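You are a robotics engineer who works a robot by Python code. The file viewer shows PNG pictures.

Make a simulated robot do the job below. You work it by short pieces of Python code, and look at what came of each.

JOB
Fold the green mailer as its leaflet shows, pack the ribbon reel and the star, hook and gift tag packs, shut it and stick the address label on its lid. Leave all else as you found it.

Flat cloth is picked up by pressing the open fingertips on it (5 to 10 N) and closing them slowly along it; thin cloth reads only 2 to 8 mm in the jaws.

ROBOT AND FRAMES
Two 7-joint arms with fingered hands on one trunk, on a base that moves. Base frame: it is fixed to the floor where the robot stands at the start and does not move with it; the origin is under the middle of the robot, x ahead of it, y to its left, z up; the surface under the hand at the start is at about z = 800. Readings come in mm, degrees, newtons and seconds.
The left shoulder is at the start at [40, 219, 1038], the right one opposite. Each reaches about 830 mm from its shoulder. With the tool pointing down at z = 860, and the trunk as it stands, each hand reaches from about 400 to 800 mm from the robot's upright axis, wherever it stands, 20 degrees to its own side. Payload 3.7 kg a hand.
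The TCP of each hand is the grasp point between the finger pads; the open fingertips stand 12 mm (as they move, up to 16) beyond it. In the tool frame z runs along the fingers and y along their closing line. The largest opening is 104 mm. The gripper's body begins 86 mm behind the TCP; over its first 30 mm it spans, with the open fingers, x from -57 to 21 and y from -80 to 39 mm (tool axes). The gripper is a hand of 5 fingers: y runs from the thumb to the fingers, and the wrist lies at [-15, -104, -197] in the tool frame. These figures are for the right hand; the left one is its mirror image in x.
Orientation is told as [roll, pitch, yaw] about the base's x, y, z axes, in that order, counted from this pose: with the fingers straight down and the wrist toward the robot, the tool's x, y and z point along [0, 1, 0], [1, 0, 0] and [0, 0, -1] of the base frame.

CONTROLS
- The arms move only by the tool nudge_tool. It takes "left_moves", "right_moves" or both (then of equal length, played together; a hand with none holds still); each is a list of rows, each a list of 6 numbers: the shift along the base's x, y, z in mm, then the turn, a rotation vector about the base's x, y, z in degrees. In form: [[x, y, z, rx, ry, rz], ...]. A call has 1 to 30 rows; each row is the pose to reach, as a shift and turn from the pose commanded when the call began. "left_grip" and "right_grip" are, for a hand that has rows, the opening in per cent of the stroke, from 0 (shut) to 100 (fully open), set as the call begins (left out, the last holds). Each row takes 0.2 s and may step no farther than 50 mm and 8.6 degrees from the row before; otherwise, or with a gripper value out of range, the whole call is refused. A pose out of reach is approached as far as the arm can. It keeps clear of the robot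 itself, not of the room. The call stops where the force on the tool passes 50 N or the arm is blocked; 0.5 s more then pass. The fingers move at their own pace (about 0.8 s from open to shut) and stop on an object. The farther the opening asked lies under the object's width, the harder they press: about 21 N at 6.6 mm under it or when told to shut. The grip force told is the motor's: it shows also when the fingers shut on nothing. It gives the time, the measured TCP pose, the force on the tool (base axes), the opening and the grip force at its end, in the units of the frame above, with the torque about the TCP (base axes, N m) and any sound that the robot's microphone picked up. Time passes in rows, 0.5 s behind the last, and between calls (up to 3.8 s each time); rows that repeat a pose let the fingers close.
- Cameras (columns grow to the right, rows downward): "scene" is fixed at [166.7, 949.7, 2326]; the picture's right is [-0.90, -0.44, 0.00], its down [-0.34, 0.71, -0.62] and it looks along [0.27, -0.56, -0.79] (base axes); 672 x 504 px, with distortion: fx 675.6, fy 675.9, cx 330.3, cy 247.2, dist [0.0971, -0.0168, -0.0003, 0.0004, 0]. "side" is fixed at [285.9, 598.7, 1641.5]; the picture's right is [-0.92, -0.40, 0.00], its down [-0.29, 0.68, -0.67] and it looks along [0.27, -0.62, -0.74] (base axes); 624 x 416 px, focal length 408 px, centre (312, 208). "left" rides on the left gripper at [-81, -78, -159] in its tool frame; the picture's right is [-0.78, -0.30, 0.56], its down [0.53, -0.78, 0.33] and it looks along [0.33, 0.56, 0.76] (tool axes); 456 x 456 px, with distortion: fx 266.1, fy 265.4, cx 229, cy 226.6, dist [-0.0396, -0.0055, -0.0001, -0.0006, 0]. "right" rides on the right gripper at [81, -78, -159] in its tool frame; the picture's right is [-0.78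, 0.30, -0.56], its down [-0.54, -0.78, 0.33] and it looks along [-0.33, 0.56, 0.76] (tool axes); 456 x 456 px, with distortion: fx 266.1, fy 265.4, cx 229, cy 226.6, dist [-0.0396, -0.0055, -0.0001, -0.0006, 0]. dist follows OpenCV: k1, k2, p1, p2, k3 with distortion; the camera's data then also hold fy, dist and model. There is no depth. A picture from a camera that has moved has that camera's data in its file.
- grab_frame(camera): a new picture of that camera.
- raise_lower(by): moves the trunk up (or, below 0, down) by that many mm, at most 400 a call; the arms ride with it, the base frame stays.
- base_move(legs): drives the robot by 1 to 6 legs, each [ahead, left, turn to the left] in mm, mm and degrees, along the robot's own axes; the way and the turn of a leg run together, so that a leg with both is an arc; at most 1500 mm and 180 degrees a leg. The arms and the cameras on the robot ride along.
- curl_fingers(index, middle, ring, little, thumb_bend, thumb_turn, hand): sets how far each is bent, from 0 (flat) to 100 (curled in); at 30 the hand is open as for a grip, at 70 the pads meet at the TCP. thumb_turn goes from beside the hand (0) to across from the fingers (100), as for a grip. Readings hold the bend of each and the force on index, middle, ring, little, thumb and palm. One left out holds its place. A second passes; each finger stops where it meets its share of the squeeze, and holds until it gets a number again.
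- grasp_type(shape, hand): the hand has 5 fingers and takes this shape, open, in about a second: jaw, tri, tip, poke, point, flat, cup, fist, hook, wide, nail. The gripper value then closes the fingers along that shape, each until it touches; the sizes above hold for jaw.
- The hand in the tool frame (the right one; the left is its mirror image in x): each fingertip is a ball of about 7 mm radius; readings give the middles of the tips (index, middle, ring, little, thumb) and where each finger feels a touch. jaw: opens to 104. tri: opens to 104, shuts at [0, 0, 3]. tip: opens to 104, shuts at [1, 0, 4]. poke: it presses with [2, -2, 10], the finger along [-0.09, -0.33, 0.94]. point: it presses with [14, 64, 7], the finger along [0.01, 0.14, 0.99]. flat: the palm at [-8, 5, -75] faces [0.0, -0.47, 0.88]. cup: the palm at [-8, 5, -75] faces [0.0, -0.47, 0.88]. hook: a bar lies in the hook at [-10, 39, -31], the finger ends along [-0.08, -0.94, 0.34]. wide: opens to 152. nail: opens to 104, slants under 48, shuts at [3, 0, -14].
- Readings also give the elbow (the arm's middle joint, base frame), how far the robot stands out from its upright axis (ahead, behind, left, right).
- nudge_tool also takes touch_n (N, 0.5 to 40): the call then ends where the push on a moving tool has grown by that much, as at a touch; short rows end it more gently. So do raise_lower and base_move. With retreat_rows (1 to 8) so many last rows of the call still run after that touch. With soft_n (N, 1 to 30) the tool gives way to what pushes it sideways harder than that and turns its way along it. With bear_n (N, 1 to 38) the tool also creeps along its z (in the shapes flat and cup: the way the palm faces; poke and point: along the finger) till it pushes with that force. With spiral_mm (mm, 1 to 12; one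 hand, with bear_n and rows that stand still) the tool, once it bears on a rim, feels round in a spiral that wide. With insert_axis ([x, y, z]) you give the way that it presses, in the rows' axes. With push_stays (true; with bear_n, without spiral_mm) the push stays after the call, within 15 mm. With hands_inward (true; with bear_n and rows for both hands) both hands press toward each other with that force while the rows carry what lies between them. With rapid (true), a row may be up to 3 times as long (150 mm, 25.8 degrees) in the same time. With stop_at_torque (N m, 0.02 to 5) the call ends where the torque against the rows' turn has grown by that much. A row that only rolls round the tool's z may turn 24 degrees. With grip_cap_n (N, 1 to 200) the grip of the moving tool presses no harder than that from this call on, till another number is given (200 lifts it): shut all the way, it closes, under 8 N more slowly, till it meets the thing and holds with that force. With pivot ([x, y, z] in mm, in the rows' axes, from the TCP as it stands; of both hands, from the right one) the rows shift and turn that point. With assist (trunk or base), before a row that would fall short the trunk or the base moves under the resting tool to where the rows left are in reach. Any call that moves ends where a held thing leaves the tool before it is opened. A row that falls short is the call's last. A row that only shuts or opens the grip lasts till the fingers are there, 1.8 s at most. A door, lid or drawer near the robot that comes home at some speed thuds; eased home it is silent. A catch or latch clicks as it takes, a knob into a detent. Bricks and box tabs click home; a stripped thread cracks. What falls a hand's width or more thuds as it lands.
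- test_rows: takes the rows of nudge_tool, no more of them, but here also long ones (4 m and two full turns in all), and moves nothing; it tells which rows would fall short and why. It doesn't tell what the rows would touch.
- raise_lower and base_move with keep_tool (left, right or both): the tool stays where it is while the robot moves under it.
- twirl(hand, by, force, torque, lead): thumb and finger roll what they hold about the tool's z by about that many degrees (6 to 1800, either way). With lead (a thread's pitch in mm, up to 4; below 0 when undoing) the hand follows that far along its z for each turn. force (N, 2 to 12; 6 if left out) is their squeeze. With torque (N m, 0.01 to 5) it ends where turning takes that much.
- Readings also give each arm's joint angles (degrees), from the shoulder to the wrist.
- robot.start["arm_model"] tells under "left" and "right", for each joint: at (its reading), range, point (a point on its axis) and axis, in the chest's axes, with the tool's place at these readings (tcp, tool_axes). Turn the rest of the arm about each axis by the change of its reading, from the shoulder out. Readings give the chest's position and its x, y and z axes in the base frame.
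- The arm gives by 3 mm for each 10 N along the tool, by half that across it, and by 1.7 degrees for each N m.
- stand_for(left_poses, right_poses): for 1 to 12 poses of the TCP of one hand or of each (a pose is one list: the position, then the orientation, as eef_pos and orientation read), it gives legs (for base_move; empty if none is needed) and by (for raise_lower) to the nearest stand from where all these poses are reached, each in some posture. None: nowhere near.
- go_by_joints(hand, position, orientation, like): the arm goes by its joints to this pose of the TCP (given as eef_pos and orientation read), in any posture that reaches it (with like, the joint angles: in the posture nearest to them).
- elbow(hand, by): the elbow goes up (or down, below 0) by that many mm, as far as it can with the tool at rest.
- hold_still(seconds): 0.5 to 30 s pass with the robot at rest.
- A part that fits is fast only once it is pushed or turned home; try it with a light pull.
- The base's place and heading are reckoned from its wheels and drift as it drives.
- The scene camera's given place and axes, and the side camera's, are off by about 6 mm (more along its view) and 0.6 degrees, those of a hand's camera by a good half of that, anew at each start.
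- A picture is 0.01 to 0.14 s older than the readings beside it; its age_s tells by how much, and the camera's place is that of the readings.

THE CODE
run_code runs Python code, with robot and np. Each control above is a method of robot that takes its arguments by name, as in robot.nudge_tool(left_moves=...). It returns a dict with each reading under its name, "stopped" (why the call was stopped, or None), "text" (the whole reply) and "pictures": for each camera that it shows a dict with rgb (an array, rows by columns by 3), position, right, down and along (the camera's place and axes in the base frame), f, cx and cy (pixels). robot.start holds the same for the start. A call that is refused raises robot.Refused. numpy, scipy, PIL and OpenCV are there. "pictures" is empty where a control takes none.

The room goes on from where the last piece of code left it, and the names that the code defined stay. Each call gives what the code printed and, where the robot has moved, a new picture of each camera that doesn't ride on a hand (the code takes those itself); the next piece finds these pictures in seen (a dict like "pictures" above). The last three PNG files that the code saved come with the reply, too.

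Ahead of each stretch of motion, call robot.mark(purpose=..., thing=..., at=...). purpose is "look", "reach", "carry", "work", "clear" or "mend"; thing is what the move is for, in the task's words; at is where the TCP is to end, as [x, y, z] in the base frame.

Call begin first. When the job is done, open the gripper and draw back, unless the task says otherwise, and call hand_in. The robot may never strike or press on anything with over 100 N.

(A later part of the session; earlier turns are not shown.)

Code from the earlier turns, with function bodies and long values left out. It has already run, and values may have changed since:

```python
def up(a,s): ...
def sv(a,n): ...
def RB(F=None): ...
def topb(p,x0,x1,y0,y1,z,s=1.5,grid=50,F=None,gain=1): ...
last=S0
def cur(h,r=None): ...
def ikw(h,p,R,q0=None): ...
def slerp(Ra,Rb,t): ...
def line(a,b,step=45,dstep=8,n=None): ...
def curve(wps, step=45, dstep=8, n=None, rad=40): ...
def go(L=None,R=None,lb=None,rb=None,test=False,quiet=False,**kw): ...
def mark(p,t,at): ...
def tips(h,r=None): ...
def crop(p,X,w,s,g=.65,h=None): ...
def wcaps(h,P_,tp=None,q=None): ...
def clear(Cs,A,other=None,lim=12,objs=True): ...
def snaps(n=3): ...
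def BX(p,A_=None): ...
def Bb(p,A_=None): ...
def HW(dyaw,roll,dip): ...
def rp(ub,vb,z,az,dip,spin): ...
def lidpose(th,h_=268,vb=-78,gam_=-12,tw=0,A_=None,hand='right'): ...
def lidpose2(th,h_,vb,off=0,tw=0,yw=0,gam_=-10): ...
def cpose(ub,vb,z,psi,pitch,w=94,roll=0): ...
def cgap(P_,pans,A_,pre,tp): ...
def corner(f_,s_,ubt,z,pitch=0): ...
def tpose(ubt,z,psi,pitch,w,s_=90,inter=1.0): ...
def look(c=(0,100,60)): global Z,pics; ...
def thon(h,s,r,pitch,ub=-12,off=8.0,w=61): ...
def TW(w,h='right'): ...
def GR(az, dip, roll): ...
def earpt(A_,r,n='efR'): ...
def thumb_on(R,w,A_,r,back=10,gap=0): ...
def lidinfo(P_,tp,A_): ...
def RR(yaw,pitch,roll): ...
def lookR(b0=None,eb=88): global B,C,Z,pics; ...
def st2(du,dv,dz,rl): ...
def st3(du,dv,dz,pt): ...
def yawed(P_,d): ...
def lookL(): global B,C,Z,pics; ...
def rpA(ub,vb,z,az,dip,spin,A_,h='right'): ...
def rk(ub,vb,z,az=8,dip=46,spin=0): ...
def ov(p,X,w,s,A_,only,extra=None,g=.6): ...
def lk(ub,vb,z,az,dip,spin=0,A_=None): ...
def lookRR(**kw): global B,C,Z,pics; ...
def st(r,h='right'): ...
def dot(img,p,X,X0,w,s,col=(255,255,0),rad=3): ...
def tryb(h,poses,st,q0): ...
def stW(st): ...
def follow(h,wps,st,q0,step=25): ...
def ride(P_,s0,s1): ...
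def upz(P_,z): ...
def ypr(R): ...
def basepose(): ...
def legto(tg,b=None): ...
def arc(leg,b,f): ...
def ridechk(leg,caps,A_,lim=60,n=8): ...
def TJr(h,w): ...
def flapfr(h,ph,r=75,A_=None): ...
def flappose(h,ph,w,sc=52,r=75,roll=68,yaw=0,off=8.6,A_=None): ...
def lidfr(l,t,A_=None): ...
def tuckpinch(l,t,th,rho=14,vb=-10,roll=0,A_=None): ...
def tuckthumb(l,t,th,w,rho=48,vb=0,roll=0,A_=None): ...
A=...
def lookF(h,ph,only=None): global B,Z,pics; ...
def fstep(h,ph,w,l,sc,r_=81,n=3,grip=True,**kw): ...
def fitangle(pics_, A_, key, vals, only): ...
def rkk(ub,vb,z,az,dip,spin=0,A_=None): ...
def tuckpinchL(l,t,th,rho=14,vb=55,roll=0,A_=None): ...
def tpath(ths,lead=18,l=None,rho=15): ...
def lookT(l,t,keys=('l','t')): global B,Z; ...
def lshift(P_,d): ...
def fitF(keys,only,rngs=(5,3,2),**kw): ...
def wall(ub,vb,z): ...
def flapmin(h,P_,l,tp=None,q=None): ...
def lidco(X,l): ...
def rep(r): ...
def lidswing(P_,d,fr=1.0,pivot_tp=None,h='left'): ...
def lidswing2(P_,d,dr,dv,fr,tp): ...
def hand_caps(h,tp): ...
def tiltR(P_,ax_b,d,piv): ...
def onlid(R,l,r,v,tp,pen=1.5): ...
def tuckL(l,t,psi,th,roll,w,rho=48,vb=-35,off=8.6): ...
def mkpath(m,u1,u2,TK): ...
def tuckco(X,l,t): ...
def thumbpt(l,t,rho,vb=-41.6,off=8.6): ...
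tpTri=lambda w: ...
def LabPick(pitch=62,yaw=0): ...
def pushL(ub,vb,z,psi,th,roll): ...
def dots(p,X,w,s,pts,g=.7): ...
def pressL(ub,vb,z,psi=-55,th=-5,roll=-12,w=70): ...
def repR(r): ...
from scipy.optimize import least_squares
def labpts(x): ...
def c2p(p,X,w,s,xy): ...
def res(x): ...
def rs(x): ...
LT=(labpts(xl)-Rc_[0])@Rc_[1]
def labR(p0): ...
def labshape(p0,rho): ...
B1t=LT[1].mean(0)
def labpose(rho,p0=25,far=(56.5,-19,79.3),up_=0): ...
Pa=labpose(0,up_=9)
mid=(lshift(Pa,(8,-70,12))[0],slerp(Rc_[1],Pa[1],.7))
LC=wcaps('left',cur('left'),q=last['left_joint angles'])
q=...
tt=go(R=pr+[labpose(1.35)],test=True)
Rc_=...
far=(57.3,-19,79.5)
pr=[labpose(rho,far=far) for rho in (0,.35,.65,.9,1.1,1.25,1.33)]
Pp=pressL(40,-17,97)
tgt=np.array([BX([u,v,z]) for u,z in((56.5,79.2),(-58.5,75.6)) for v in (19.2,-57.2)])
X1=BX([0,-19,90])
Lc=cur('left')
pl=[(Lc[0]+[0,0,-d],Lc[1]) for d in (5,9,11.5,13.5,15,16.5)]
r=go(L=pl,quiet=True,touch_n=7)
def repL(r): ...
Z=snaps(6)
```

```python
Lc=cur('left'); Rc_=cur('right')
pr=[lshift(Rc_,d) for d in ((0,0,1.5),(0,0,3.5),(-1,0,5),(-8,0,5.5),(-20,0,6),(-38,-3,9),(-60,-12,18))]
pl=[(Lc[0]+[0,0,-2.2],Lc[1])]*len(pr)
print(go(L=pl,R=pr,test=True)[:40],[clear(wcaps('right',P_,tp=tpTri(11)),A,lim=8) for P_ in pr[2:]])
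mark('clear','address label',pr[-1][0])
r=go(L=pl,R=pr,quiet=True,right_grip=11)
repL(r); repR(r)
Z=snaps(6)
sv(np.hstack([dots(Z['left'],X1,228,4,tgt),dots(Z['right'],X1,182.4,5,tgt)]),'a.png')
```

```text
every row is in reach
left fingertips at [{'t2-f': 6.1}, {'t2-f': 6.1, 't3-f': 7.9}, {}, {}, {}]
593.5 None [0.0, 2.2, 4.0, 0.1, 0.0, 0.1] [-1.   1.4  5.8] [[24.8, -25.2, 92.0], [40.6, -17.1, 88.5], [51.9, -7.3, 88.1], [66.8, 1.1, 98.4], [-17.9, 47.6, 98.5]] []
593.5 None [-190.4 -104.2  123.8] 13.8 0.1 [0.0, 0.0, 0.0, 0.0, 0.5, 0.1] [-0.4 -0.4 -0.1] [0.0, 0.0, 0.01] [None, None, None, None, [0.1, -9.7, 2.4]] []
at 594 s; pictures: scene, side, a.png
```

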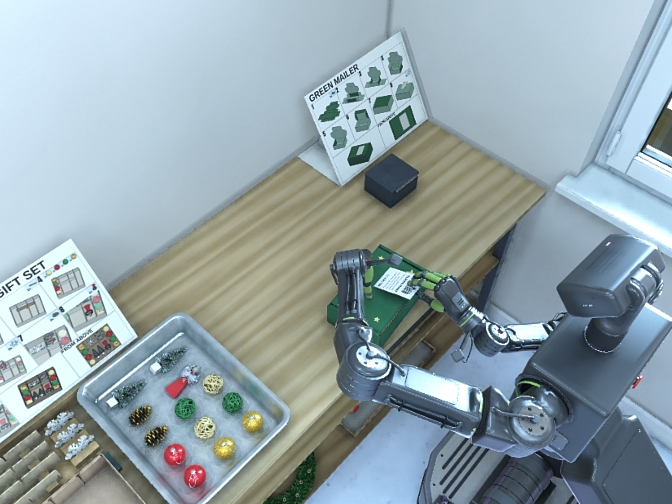

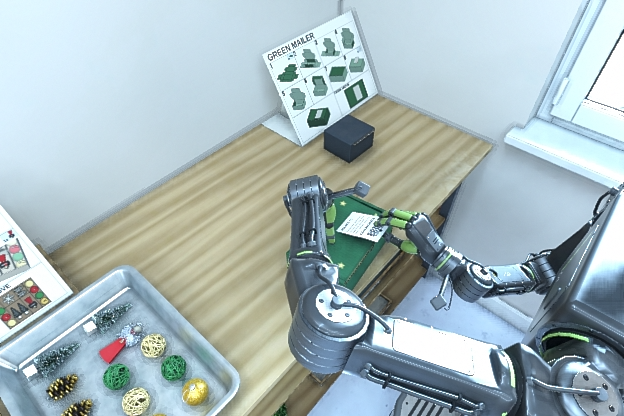

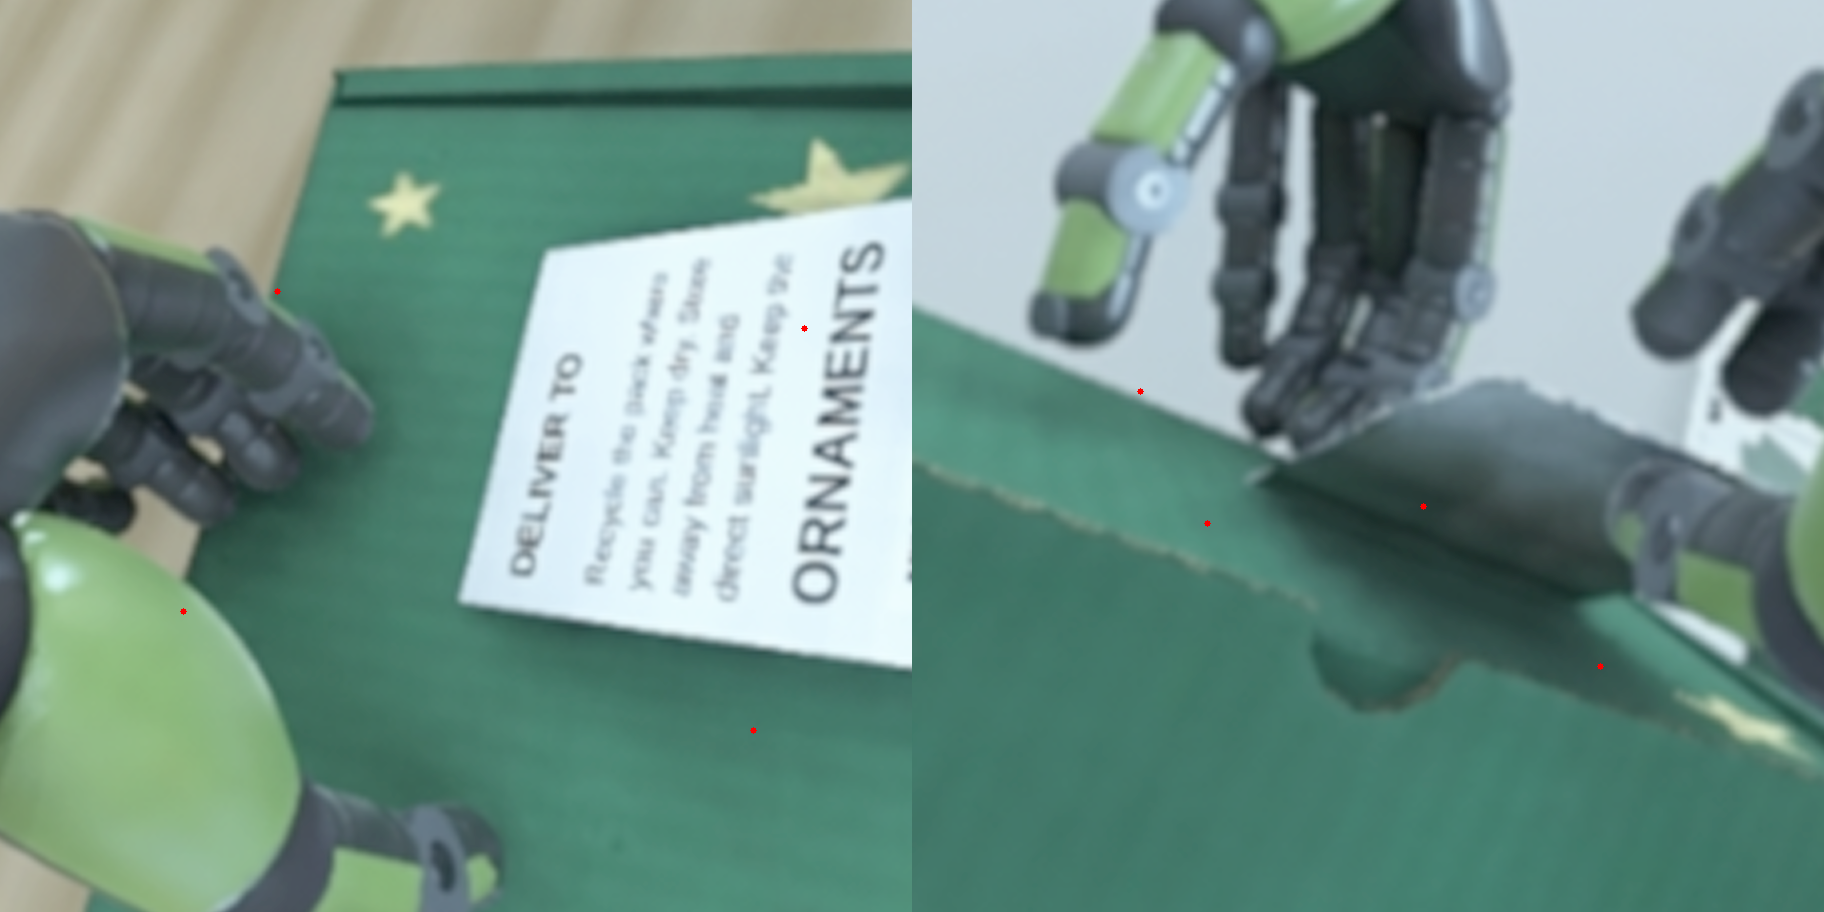

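```python
B2=fitF(['du','dv','yaw'],['base','f','b','l'],rngs=(12,6,3,2)) if False else None
sv(np.hstack([up(Z['left']['rgb'],2),up(Z['right']['rgb'],2)]),'a.png')
X2=BX([-60,-30,100])
sv(np.hstack([crop(Z[c],X2,100,8) for c in ('scene','side')]),'b.png')
sv(np.hstack([topb(Z['left'],-220,10,-210,90,879,3,50),topb(Z['scene'],-220+4,10+4,-210+3.3,90+3.3,879,3,50)]),'c.png')
print(last['right_fingertips'],last['right_bend'])
```

```text
[[8.9, 13.0, 3.9], [-8.9, 12.9, 3.7], [-25.4, -6.8, -54.7], [-35.6, -8.3, -61.9], [0.2, -15.3, 2.3]] [65.0, 66.0, 95.0, 96.0, 64.0, 100.0]
at 594 s; pictures: a.png, b.png, c.png
```

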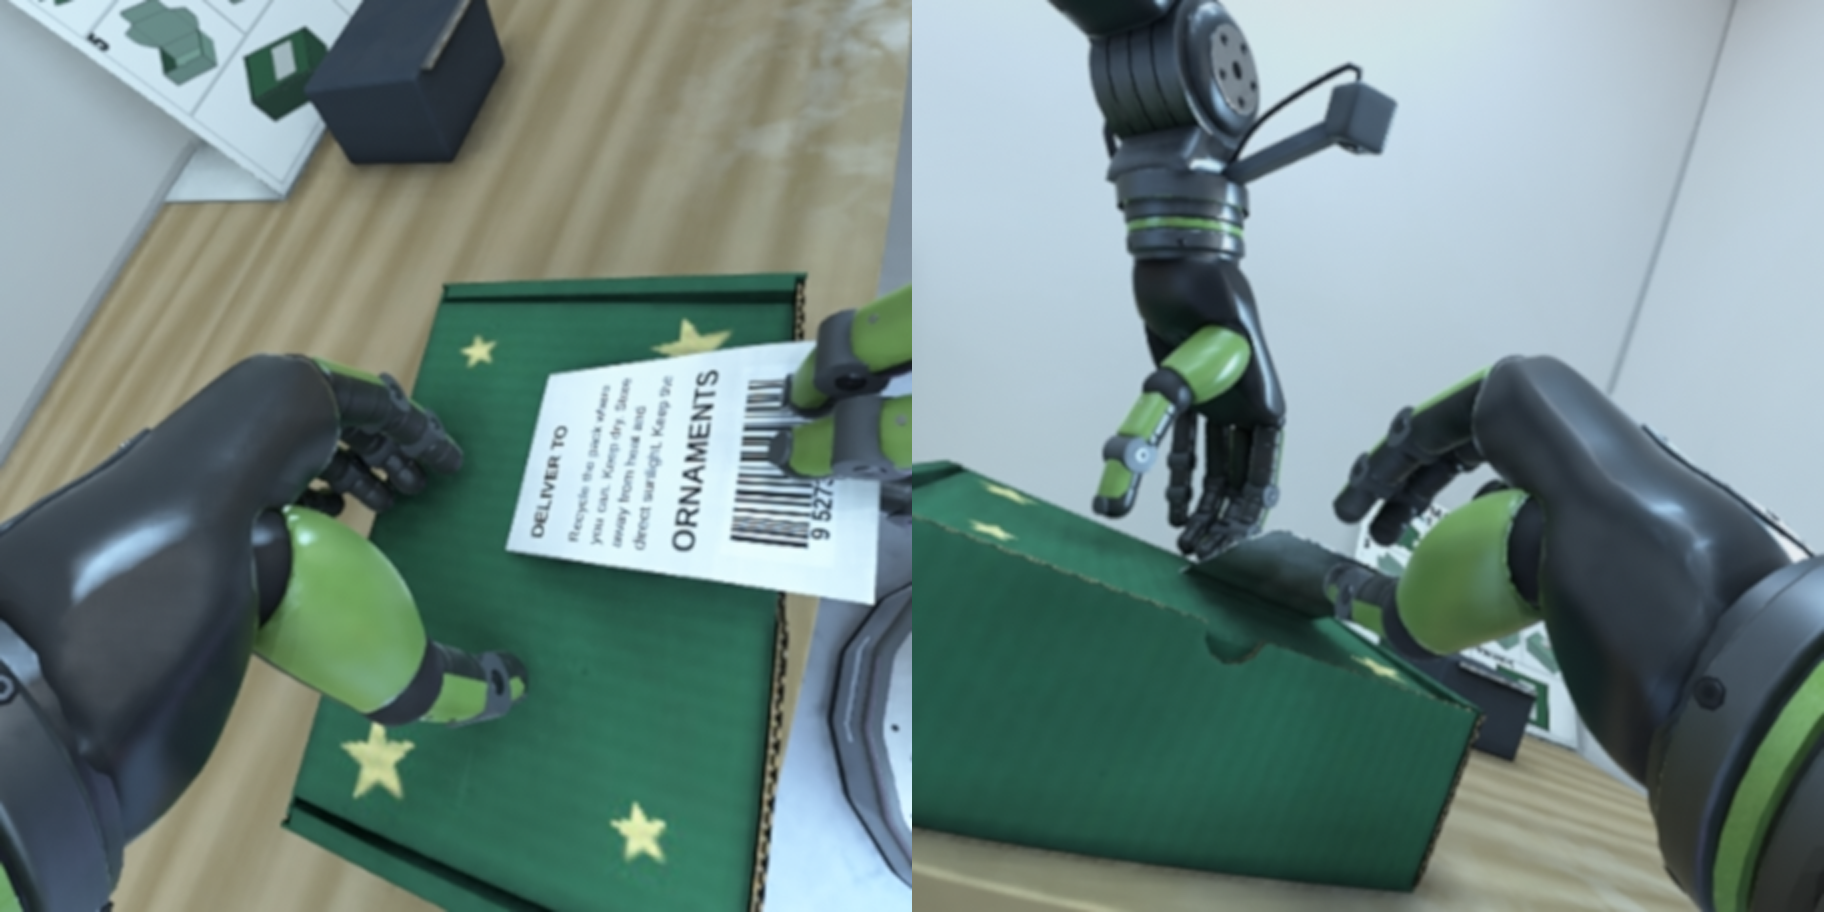

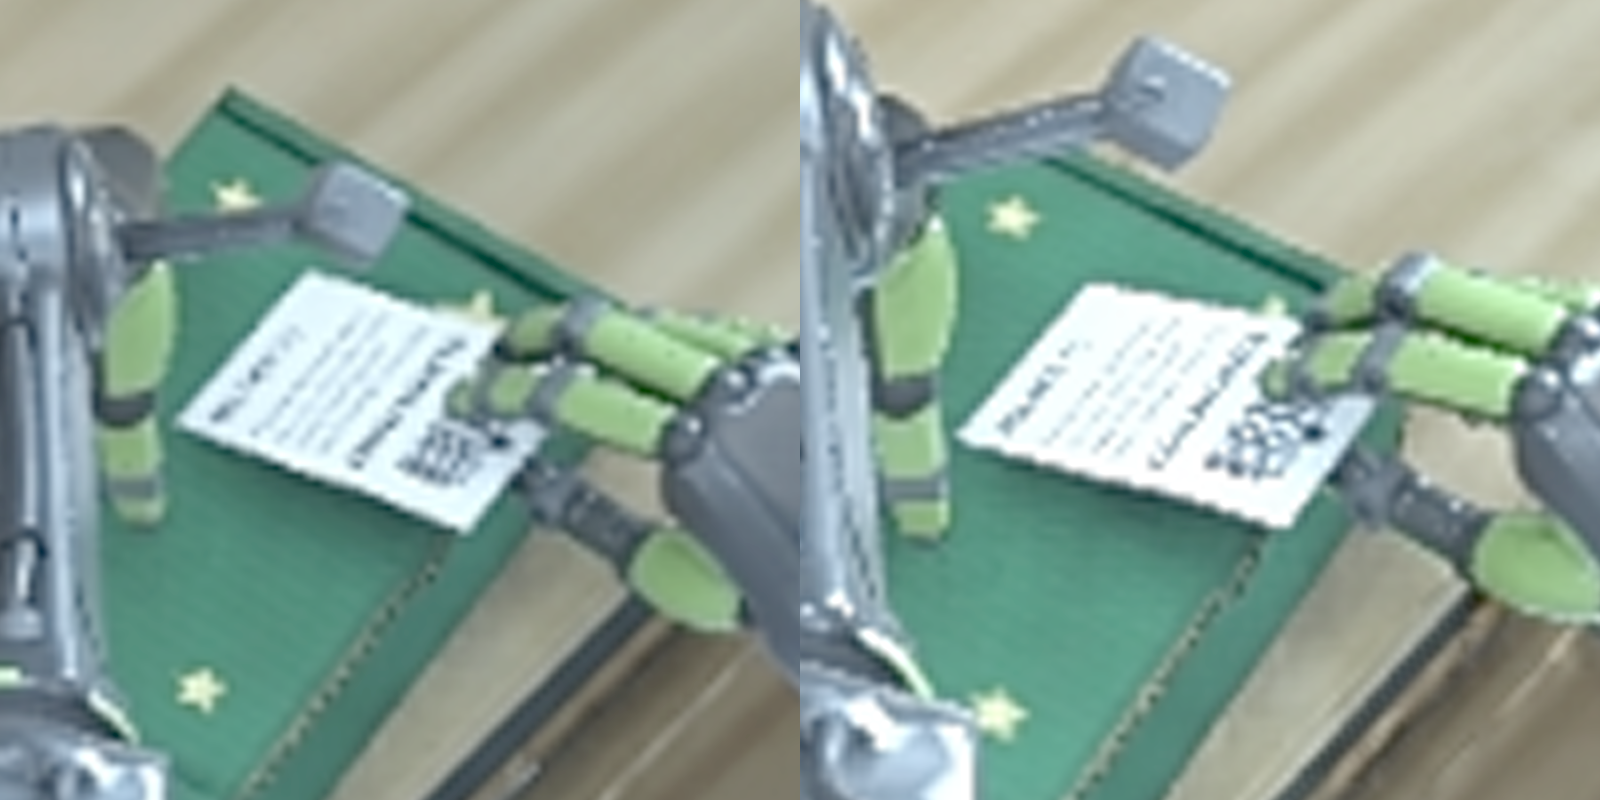

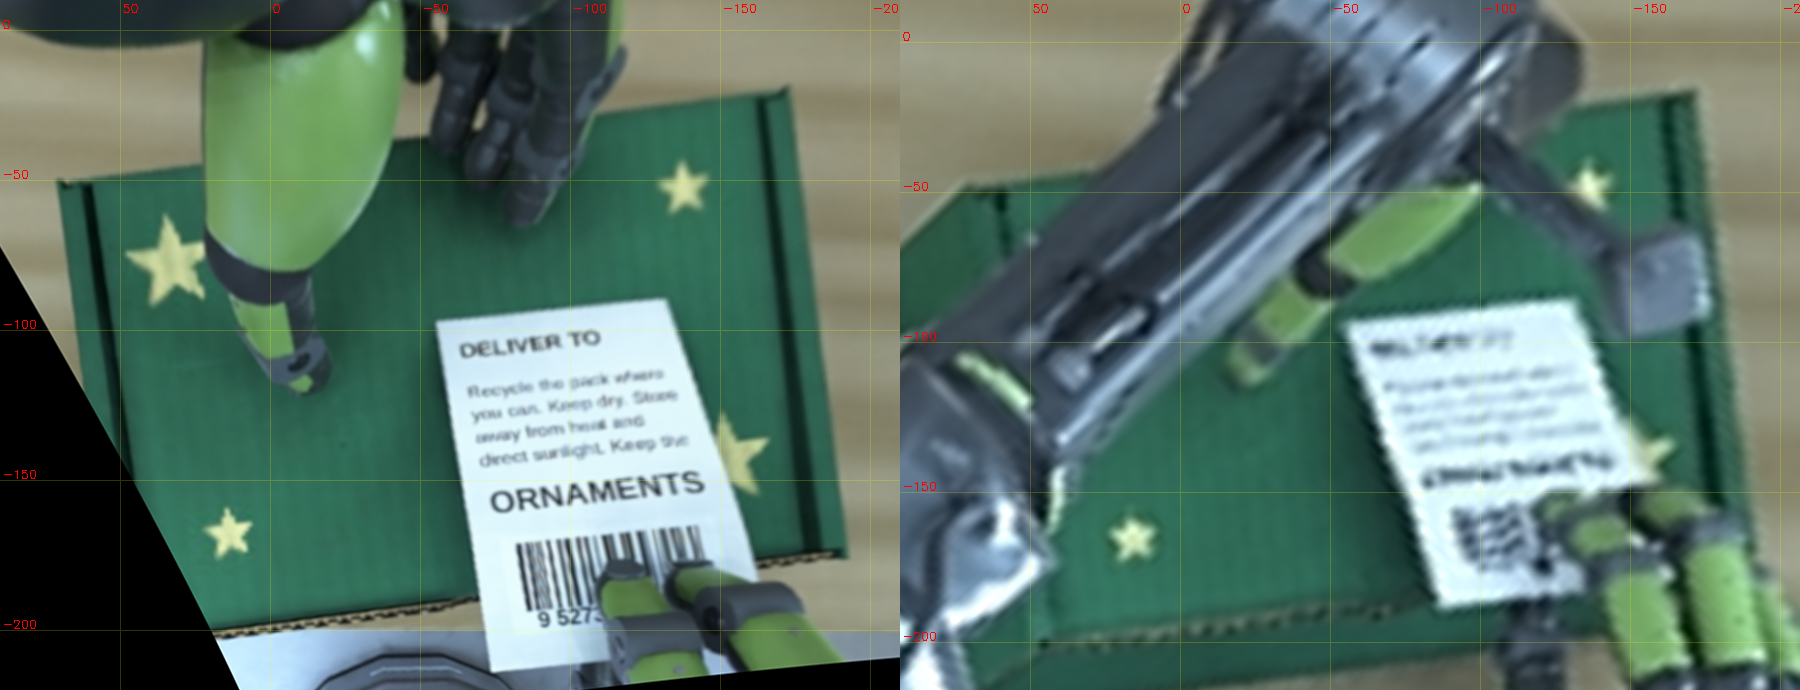

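```python
A.update(du=-114,dv=-61,yaw=7.5)
B2=fitF(['du','dv','yaw'],['base','f','b','l'],rngs=(4,3,2))
Rc_=cur('right')
mark('mend','address label: pinch it again',Rc_[0])
r=go(R=[(Rc_[0]+[0,0,-2],Rc_[1])],quiet=True,right_grip=0,grip_cap_n=10)
repR(r); print(r['right_fingertips'])
Z=snaps(4)
sv(np.hstack([up(Z['left']['rgb'],2),up(Z['right']['rgb'],2)]),'a.png')
```

```text
fit {'du': (-109.5, 0.3), 'dv': (-70.3, 1.3), 'yaw': (7.6, 0.2)} n [55, 44] med 0.19
594.2 None [-188.5 -104.5  121.4] 6.0 7.5 [0.0, 0.1, 0.0, 0.0, 0.4, 0.0] [-0.1 -1.  -0.4] [0.01, -0.02, 0.02] [None, None, None, None, [1.3, -10.0, 1.3]] []
[[8.9, 4.8, 4.3], [-9.2, 6.2, 4.1], [-25.4, -6.8, -54.7], [-35.6, -8.3, -61.9], [0.2, -15.3, 2.3]]
at 594 s; pictures: scene, side, a.png
```

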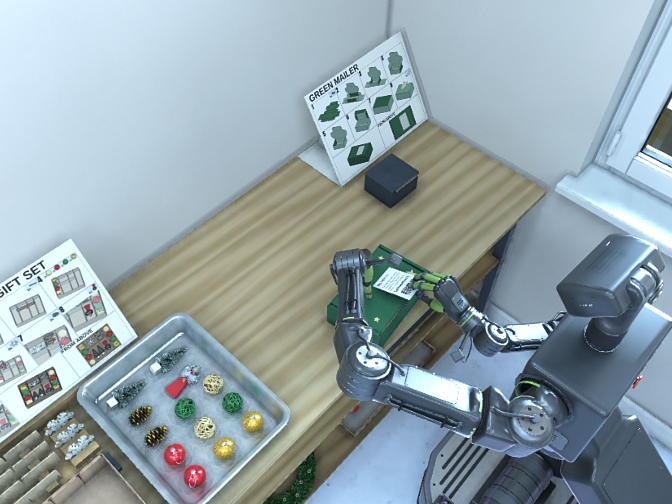

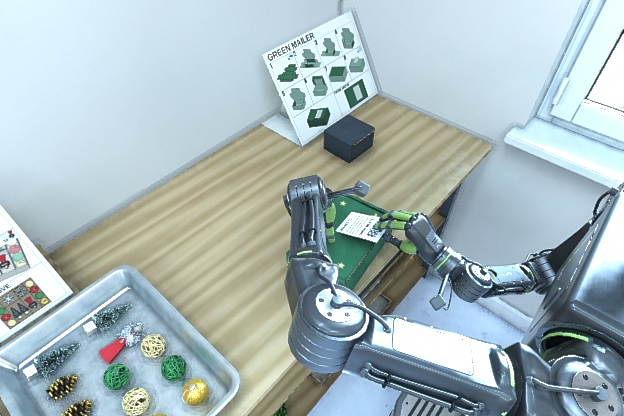

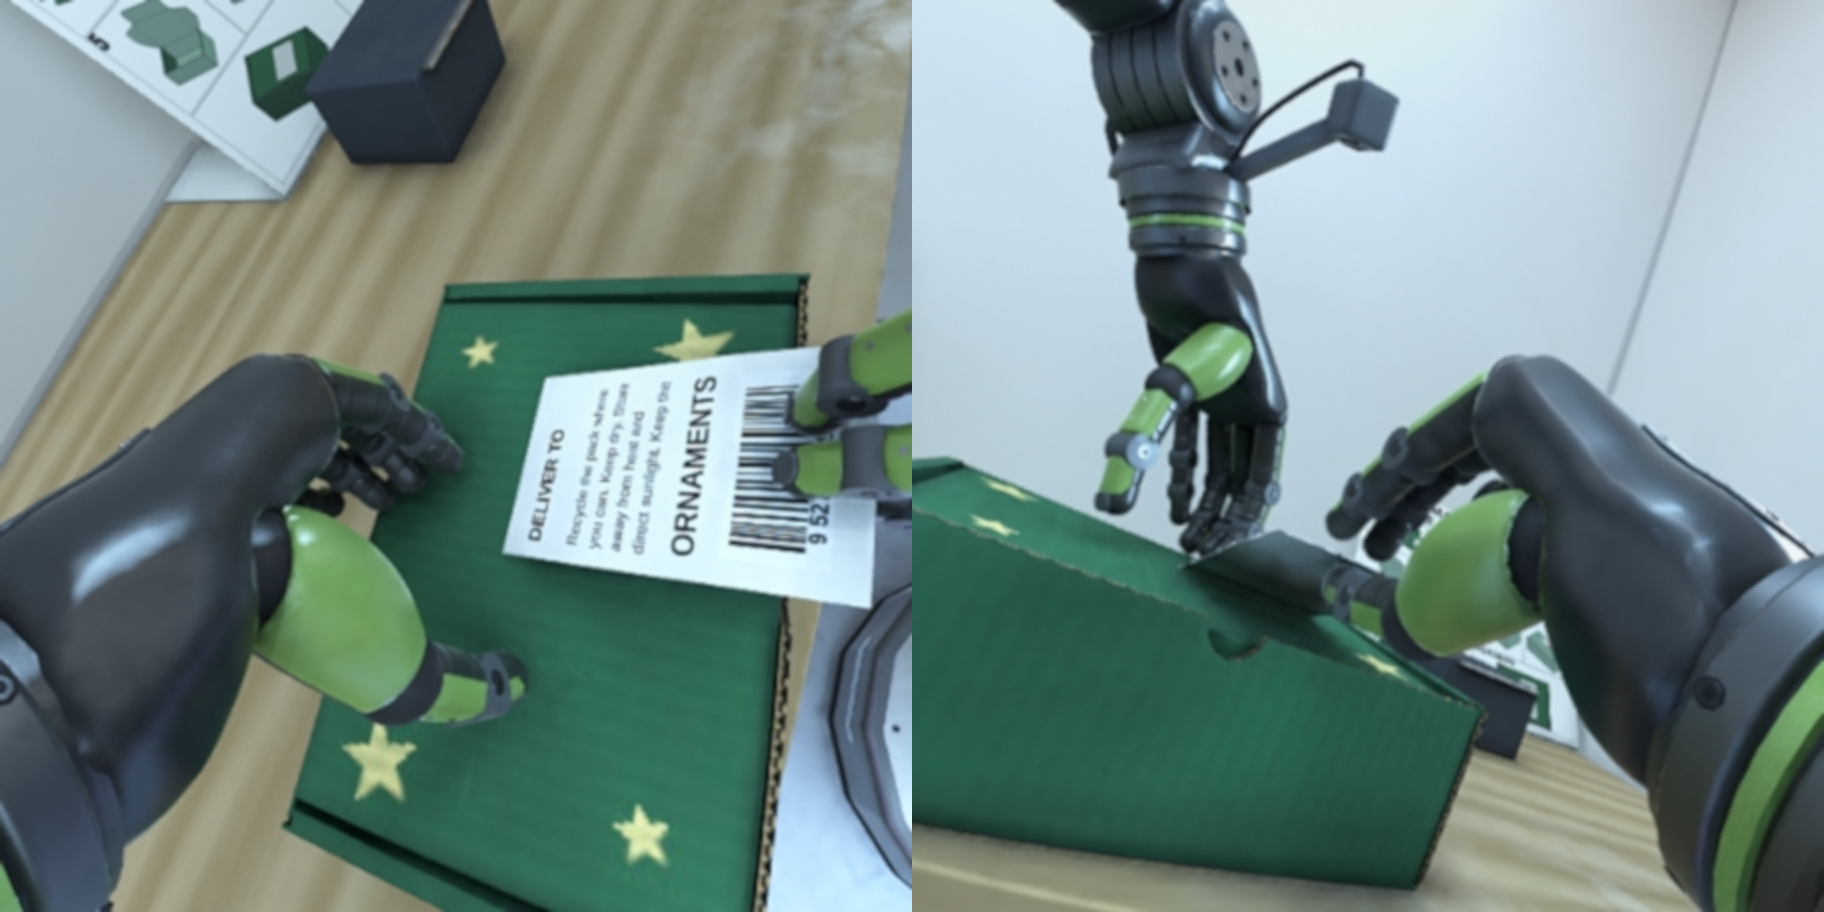

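```python
Rc_=cur('right'); Lc=cur('left'); Pa=labpose(0,far=(57.3,-19,79.5),up_=18)
W1=(lshift(Rc_,(14,0,0))[0]*[1,1,0]+[0,0,Pa[0][2]+4],Rc_[1])
pr=[Rc_]+curve([Rc_,W1,Pa],n=6,rad=18)
Hv=pressL(40,46,120)
pl=curve([Lc,lshift(Lc,(0,4,26)),Hv],n=5,rad=15)
print(go(L=pl,R=pr,test=True)[:40],[Bb(P_[0]).round().tolist() for P_ in pr],clear(wcaps('left',Hv,q=ikw('left',*Hv)[0]),A,wcaps('right',Pa,q=ikw('right',*Pa)[0]),lim=30))
mark('mend','address label: bring it over its place again',Pa[0])
r=go(L=pl,R=pr,quiet=True); repR(r); print(r['right_fingertips'])
Z=snaps(6)
sv(np.hstack([up(Z['left']['rgb'],2),up(Z['right']['rgb'],2)]),'a.png')
X1=BX([10,-19,110])
sv(np.hstack([crop(Z[c],X1,100,8) for c in ('scene','side')]),'b.png')
sv(np.hstack([crop(Z['left'],X1,228,4),crop(Z['right'],X1,182.4,5)]),'c.png')
```

```text
every row is in reach
left fingertips at [[-80.0, -33.0, 121.0], [-75.0, -33.0, 136.0], [-71.0, -33.0, 150.0], [-63.0, -32.0, 163.0], [-49.0, -28.0, 166.0], [-35.0, -22.0, 165.0], [-21.0, -17.0, 164.0]] {}
596.7 None [-134.8  -80.9  162.9] 0.1 10.2 [3.9, 3.6, 0.0, 0.0, 6.6, 0.1] [-0.8  0.7 -0.3] [0.0, 0.01, 0.05] [[8.0, -3.3, 3.1], [-8.8, -3.6, 1.9], None, None, [1.2, -3.0, 1.9]] []
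[[8.5, 1.9, 3.8], [-7.5, 2.4, 2.8], [-25.4, -4.4, -64.8], [-37.6, -5.7, -69.8], [1.9, -7.8, 1.8]]
at 597 s; pictures: scene, side, a.png, b.png, c.png
```

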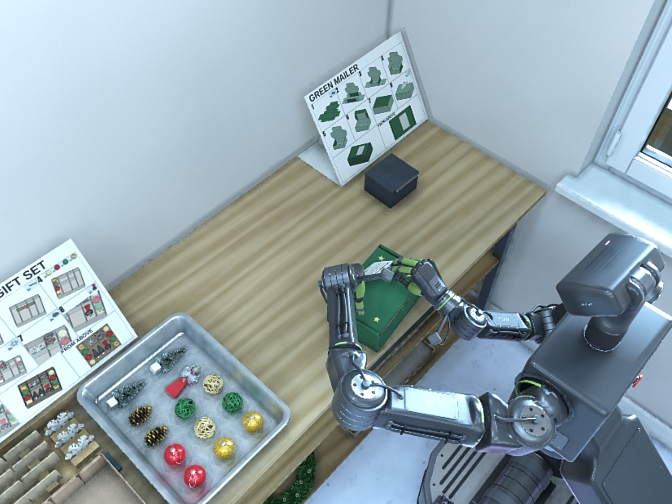

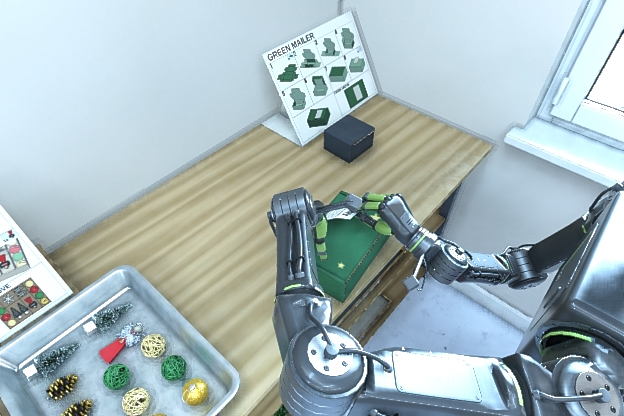

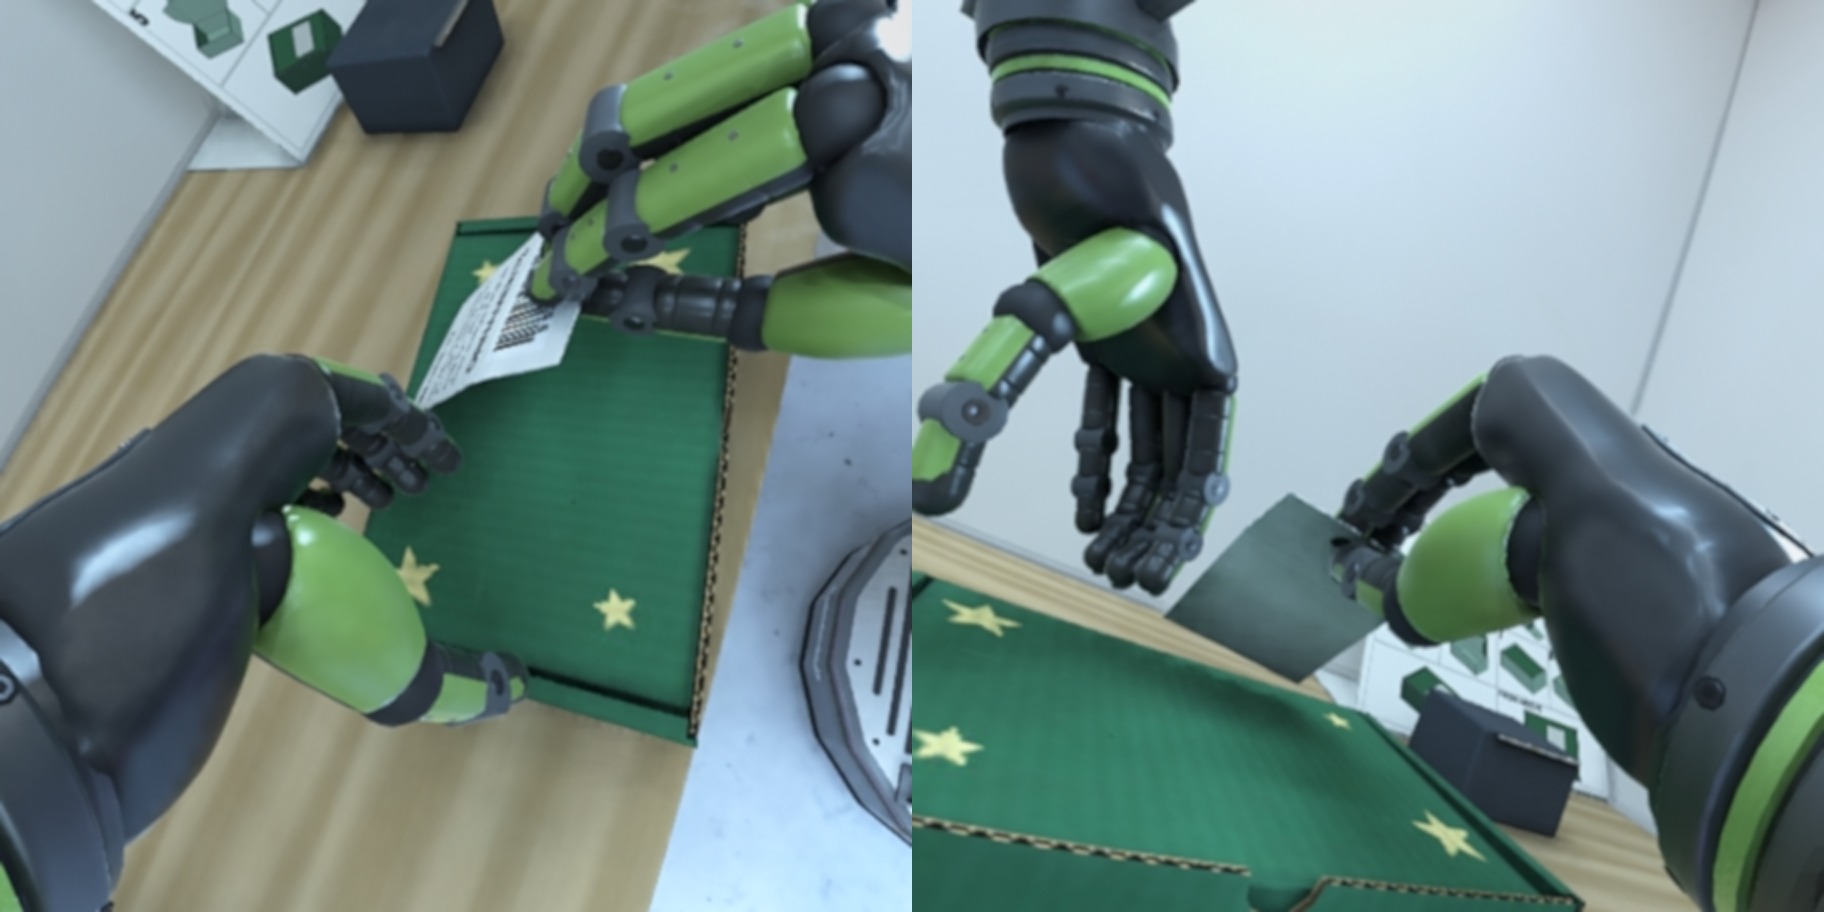

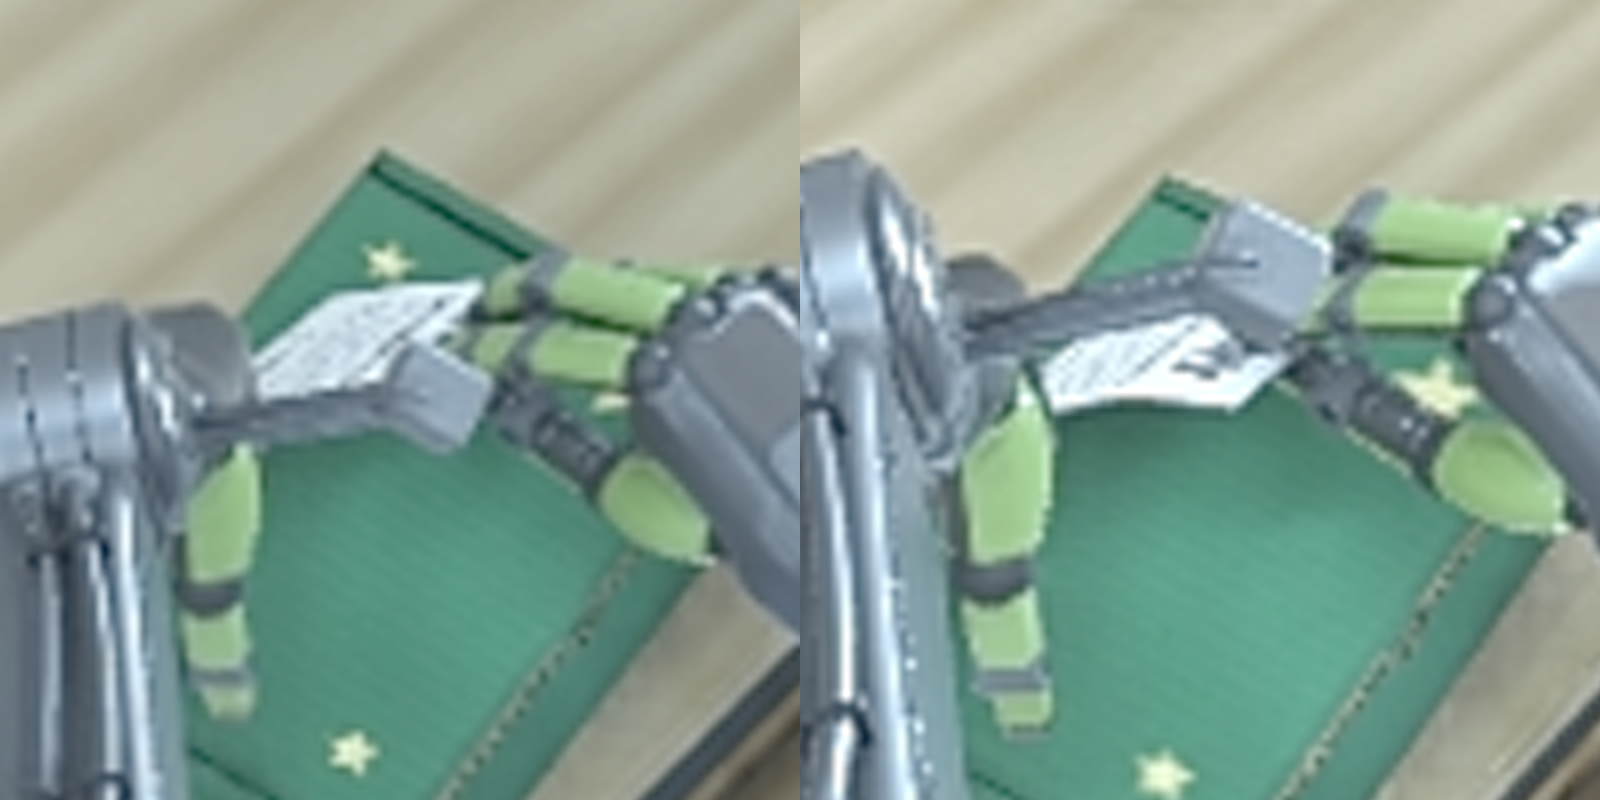

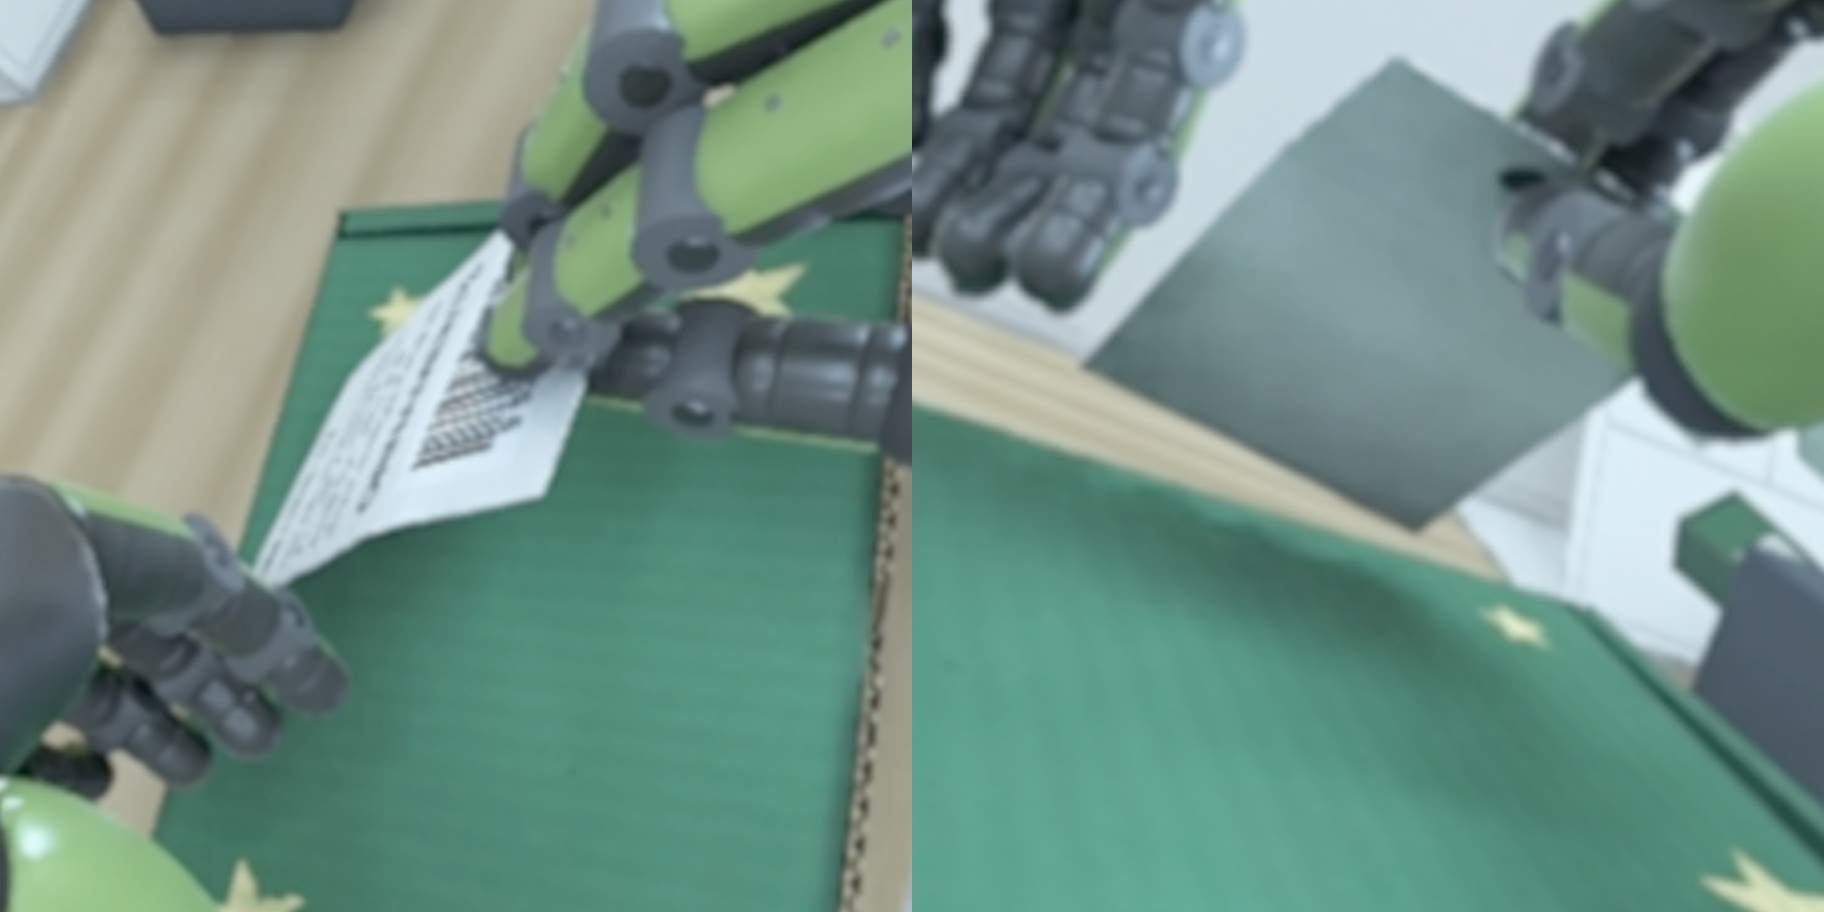

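```python
obs=[('left',k,j,c2p(Z['left'],X1,228,4,xy)) for k,j,xy in ((0,0,(544,496)),(1,0,(364,540)),(3,1,(346,380)))]
obs+=[('right',k,j,c2p(Z['right'],X1,182.4,5,xy)) for k,j,xy in ((0,0,(486,57)),(1,0,(373,152)),(3,0,(171,366)),(3,1,(505,531)))]
obs+=[('scene',3,1,c2p(Z['scene'],X1,100,8,(335,296))),('side',0,0,c2p(Z['side'],X1,100,8,(432,411))),('side',1,0,c2p(Z['side'],X1,100,8,(335,398)))]
Rc_=cur('right')
s_=least_squares(res,np.r_[Rc_[0]+Rc_[1]@LT[0].mean(0),7,0,30,45,50,4,3.3],loss='soft_l1'); xl=s_.x
print(xl.round(1),res(xl).round(1)); print(np.array([[Bb(p) for p in row] for row in labpts(xl)]).round(1))
LT2=(labpts(xl)-Rc_[0])@Rc_[1]; print(LT2.round(1)[:2].tolist(),LT.round(1)[:2].tolist())
P=labpts(xl).reshape(-1,3)
sv(np.hstack([dots(Z['left'],X1,228,4,P),dots(Z['right'],X1,182.4,5,P)]),'a.png')
bx=np.array([BX([u,v,80]) for u in(-79.5,80.5) for v in(-122.5,122.5)])
sv(np.hstack([dots(Z['left'],BX([0,0,80]),304,3,bx),dots(Z['scene'],BX([0,0,80]),152,6,bx+[4,3.3,0])]),'b.png')
```

```text
[-144.   -80.7  163.7    0.3    5.9   27.8   43.    43.     3.8    3.1] [-0.3 -0.9  2.5 -3.7  0.8 -3.  -1.8  0.4 -1.6 -0.4 -1.1 -0.4 -0.6 -0.
  0.1 -0.2  0.3  0.2 -0.5 -0.  -0.1 -0.1]
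[[[-27.6  22.1 167.6]
  [-37.1 -53.3 159.8]]

 [[  6.2  19.7 149.8]
  [ -3.2 -55.7 142. ]]

 [[ 34.4  18.9 123.8]
  [ 24.9 -56.5 116. ]]

 [[ 62.5  18.1  97.8]
  [ 53.  -57.4  90. ]]]
[[[38.8, -2.0, -7.9], [-37.6, -3.3, -9.7]], [[38.0, -6.4, 30.1], [-38.4, -7.7, 28.3]]] [[[35.5, -5.0, -13.2], [-40.2, 4.2, -9.2]], [[37.2, -7.7, 25.0], [-38.6, 1.5, 29.0]]]
at 597 s; pictures: a.png, b.png
```

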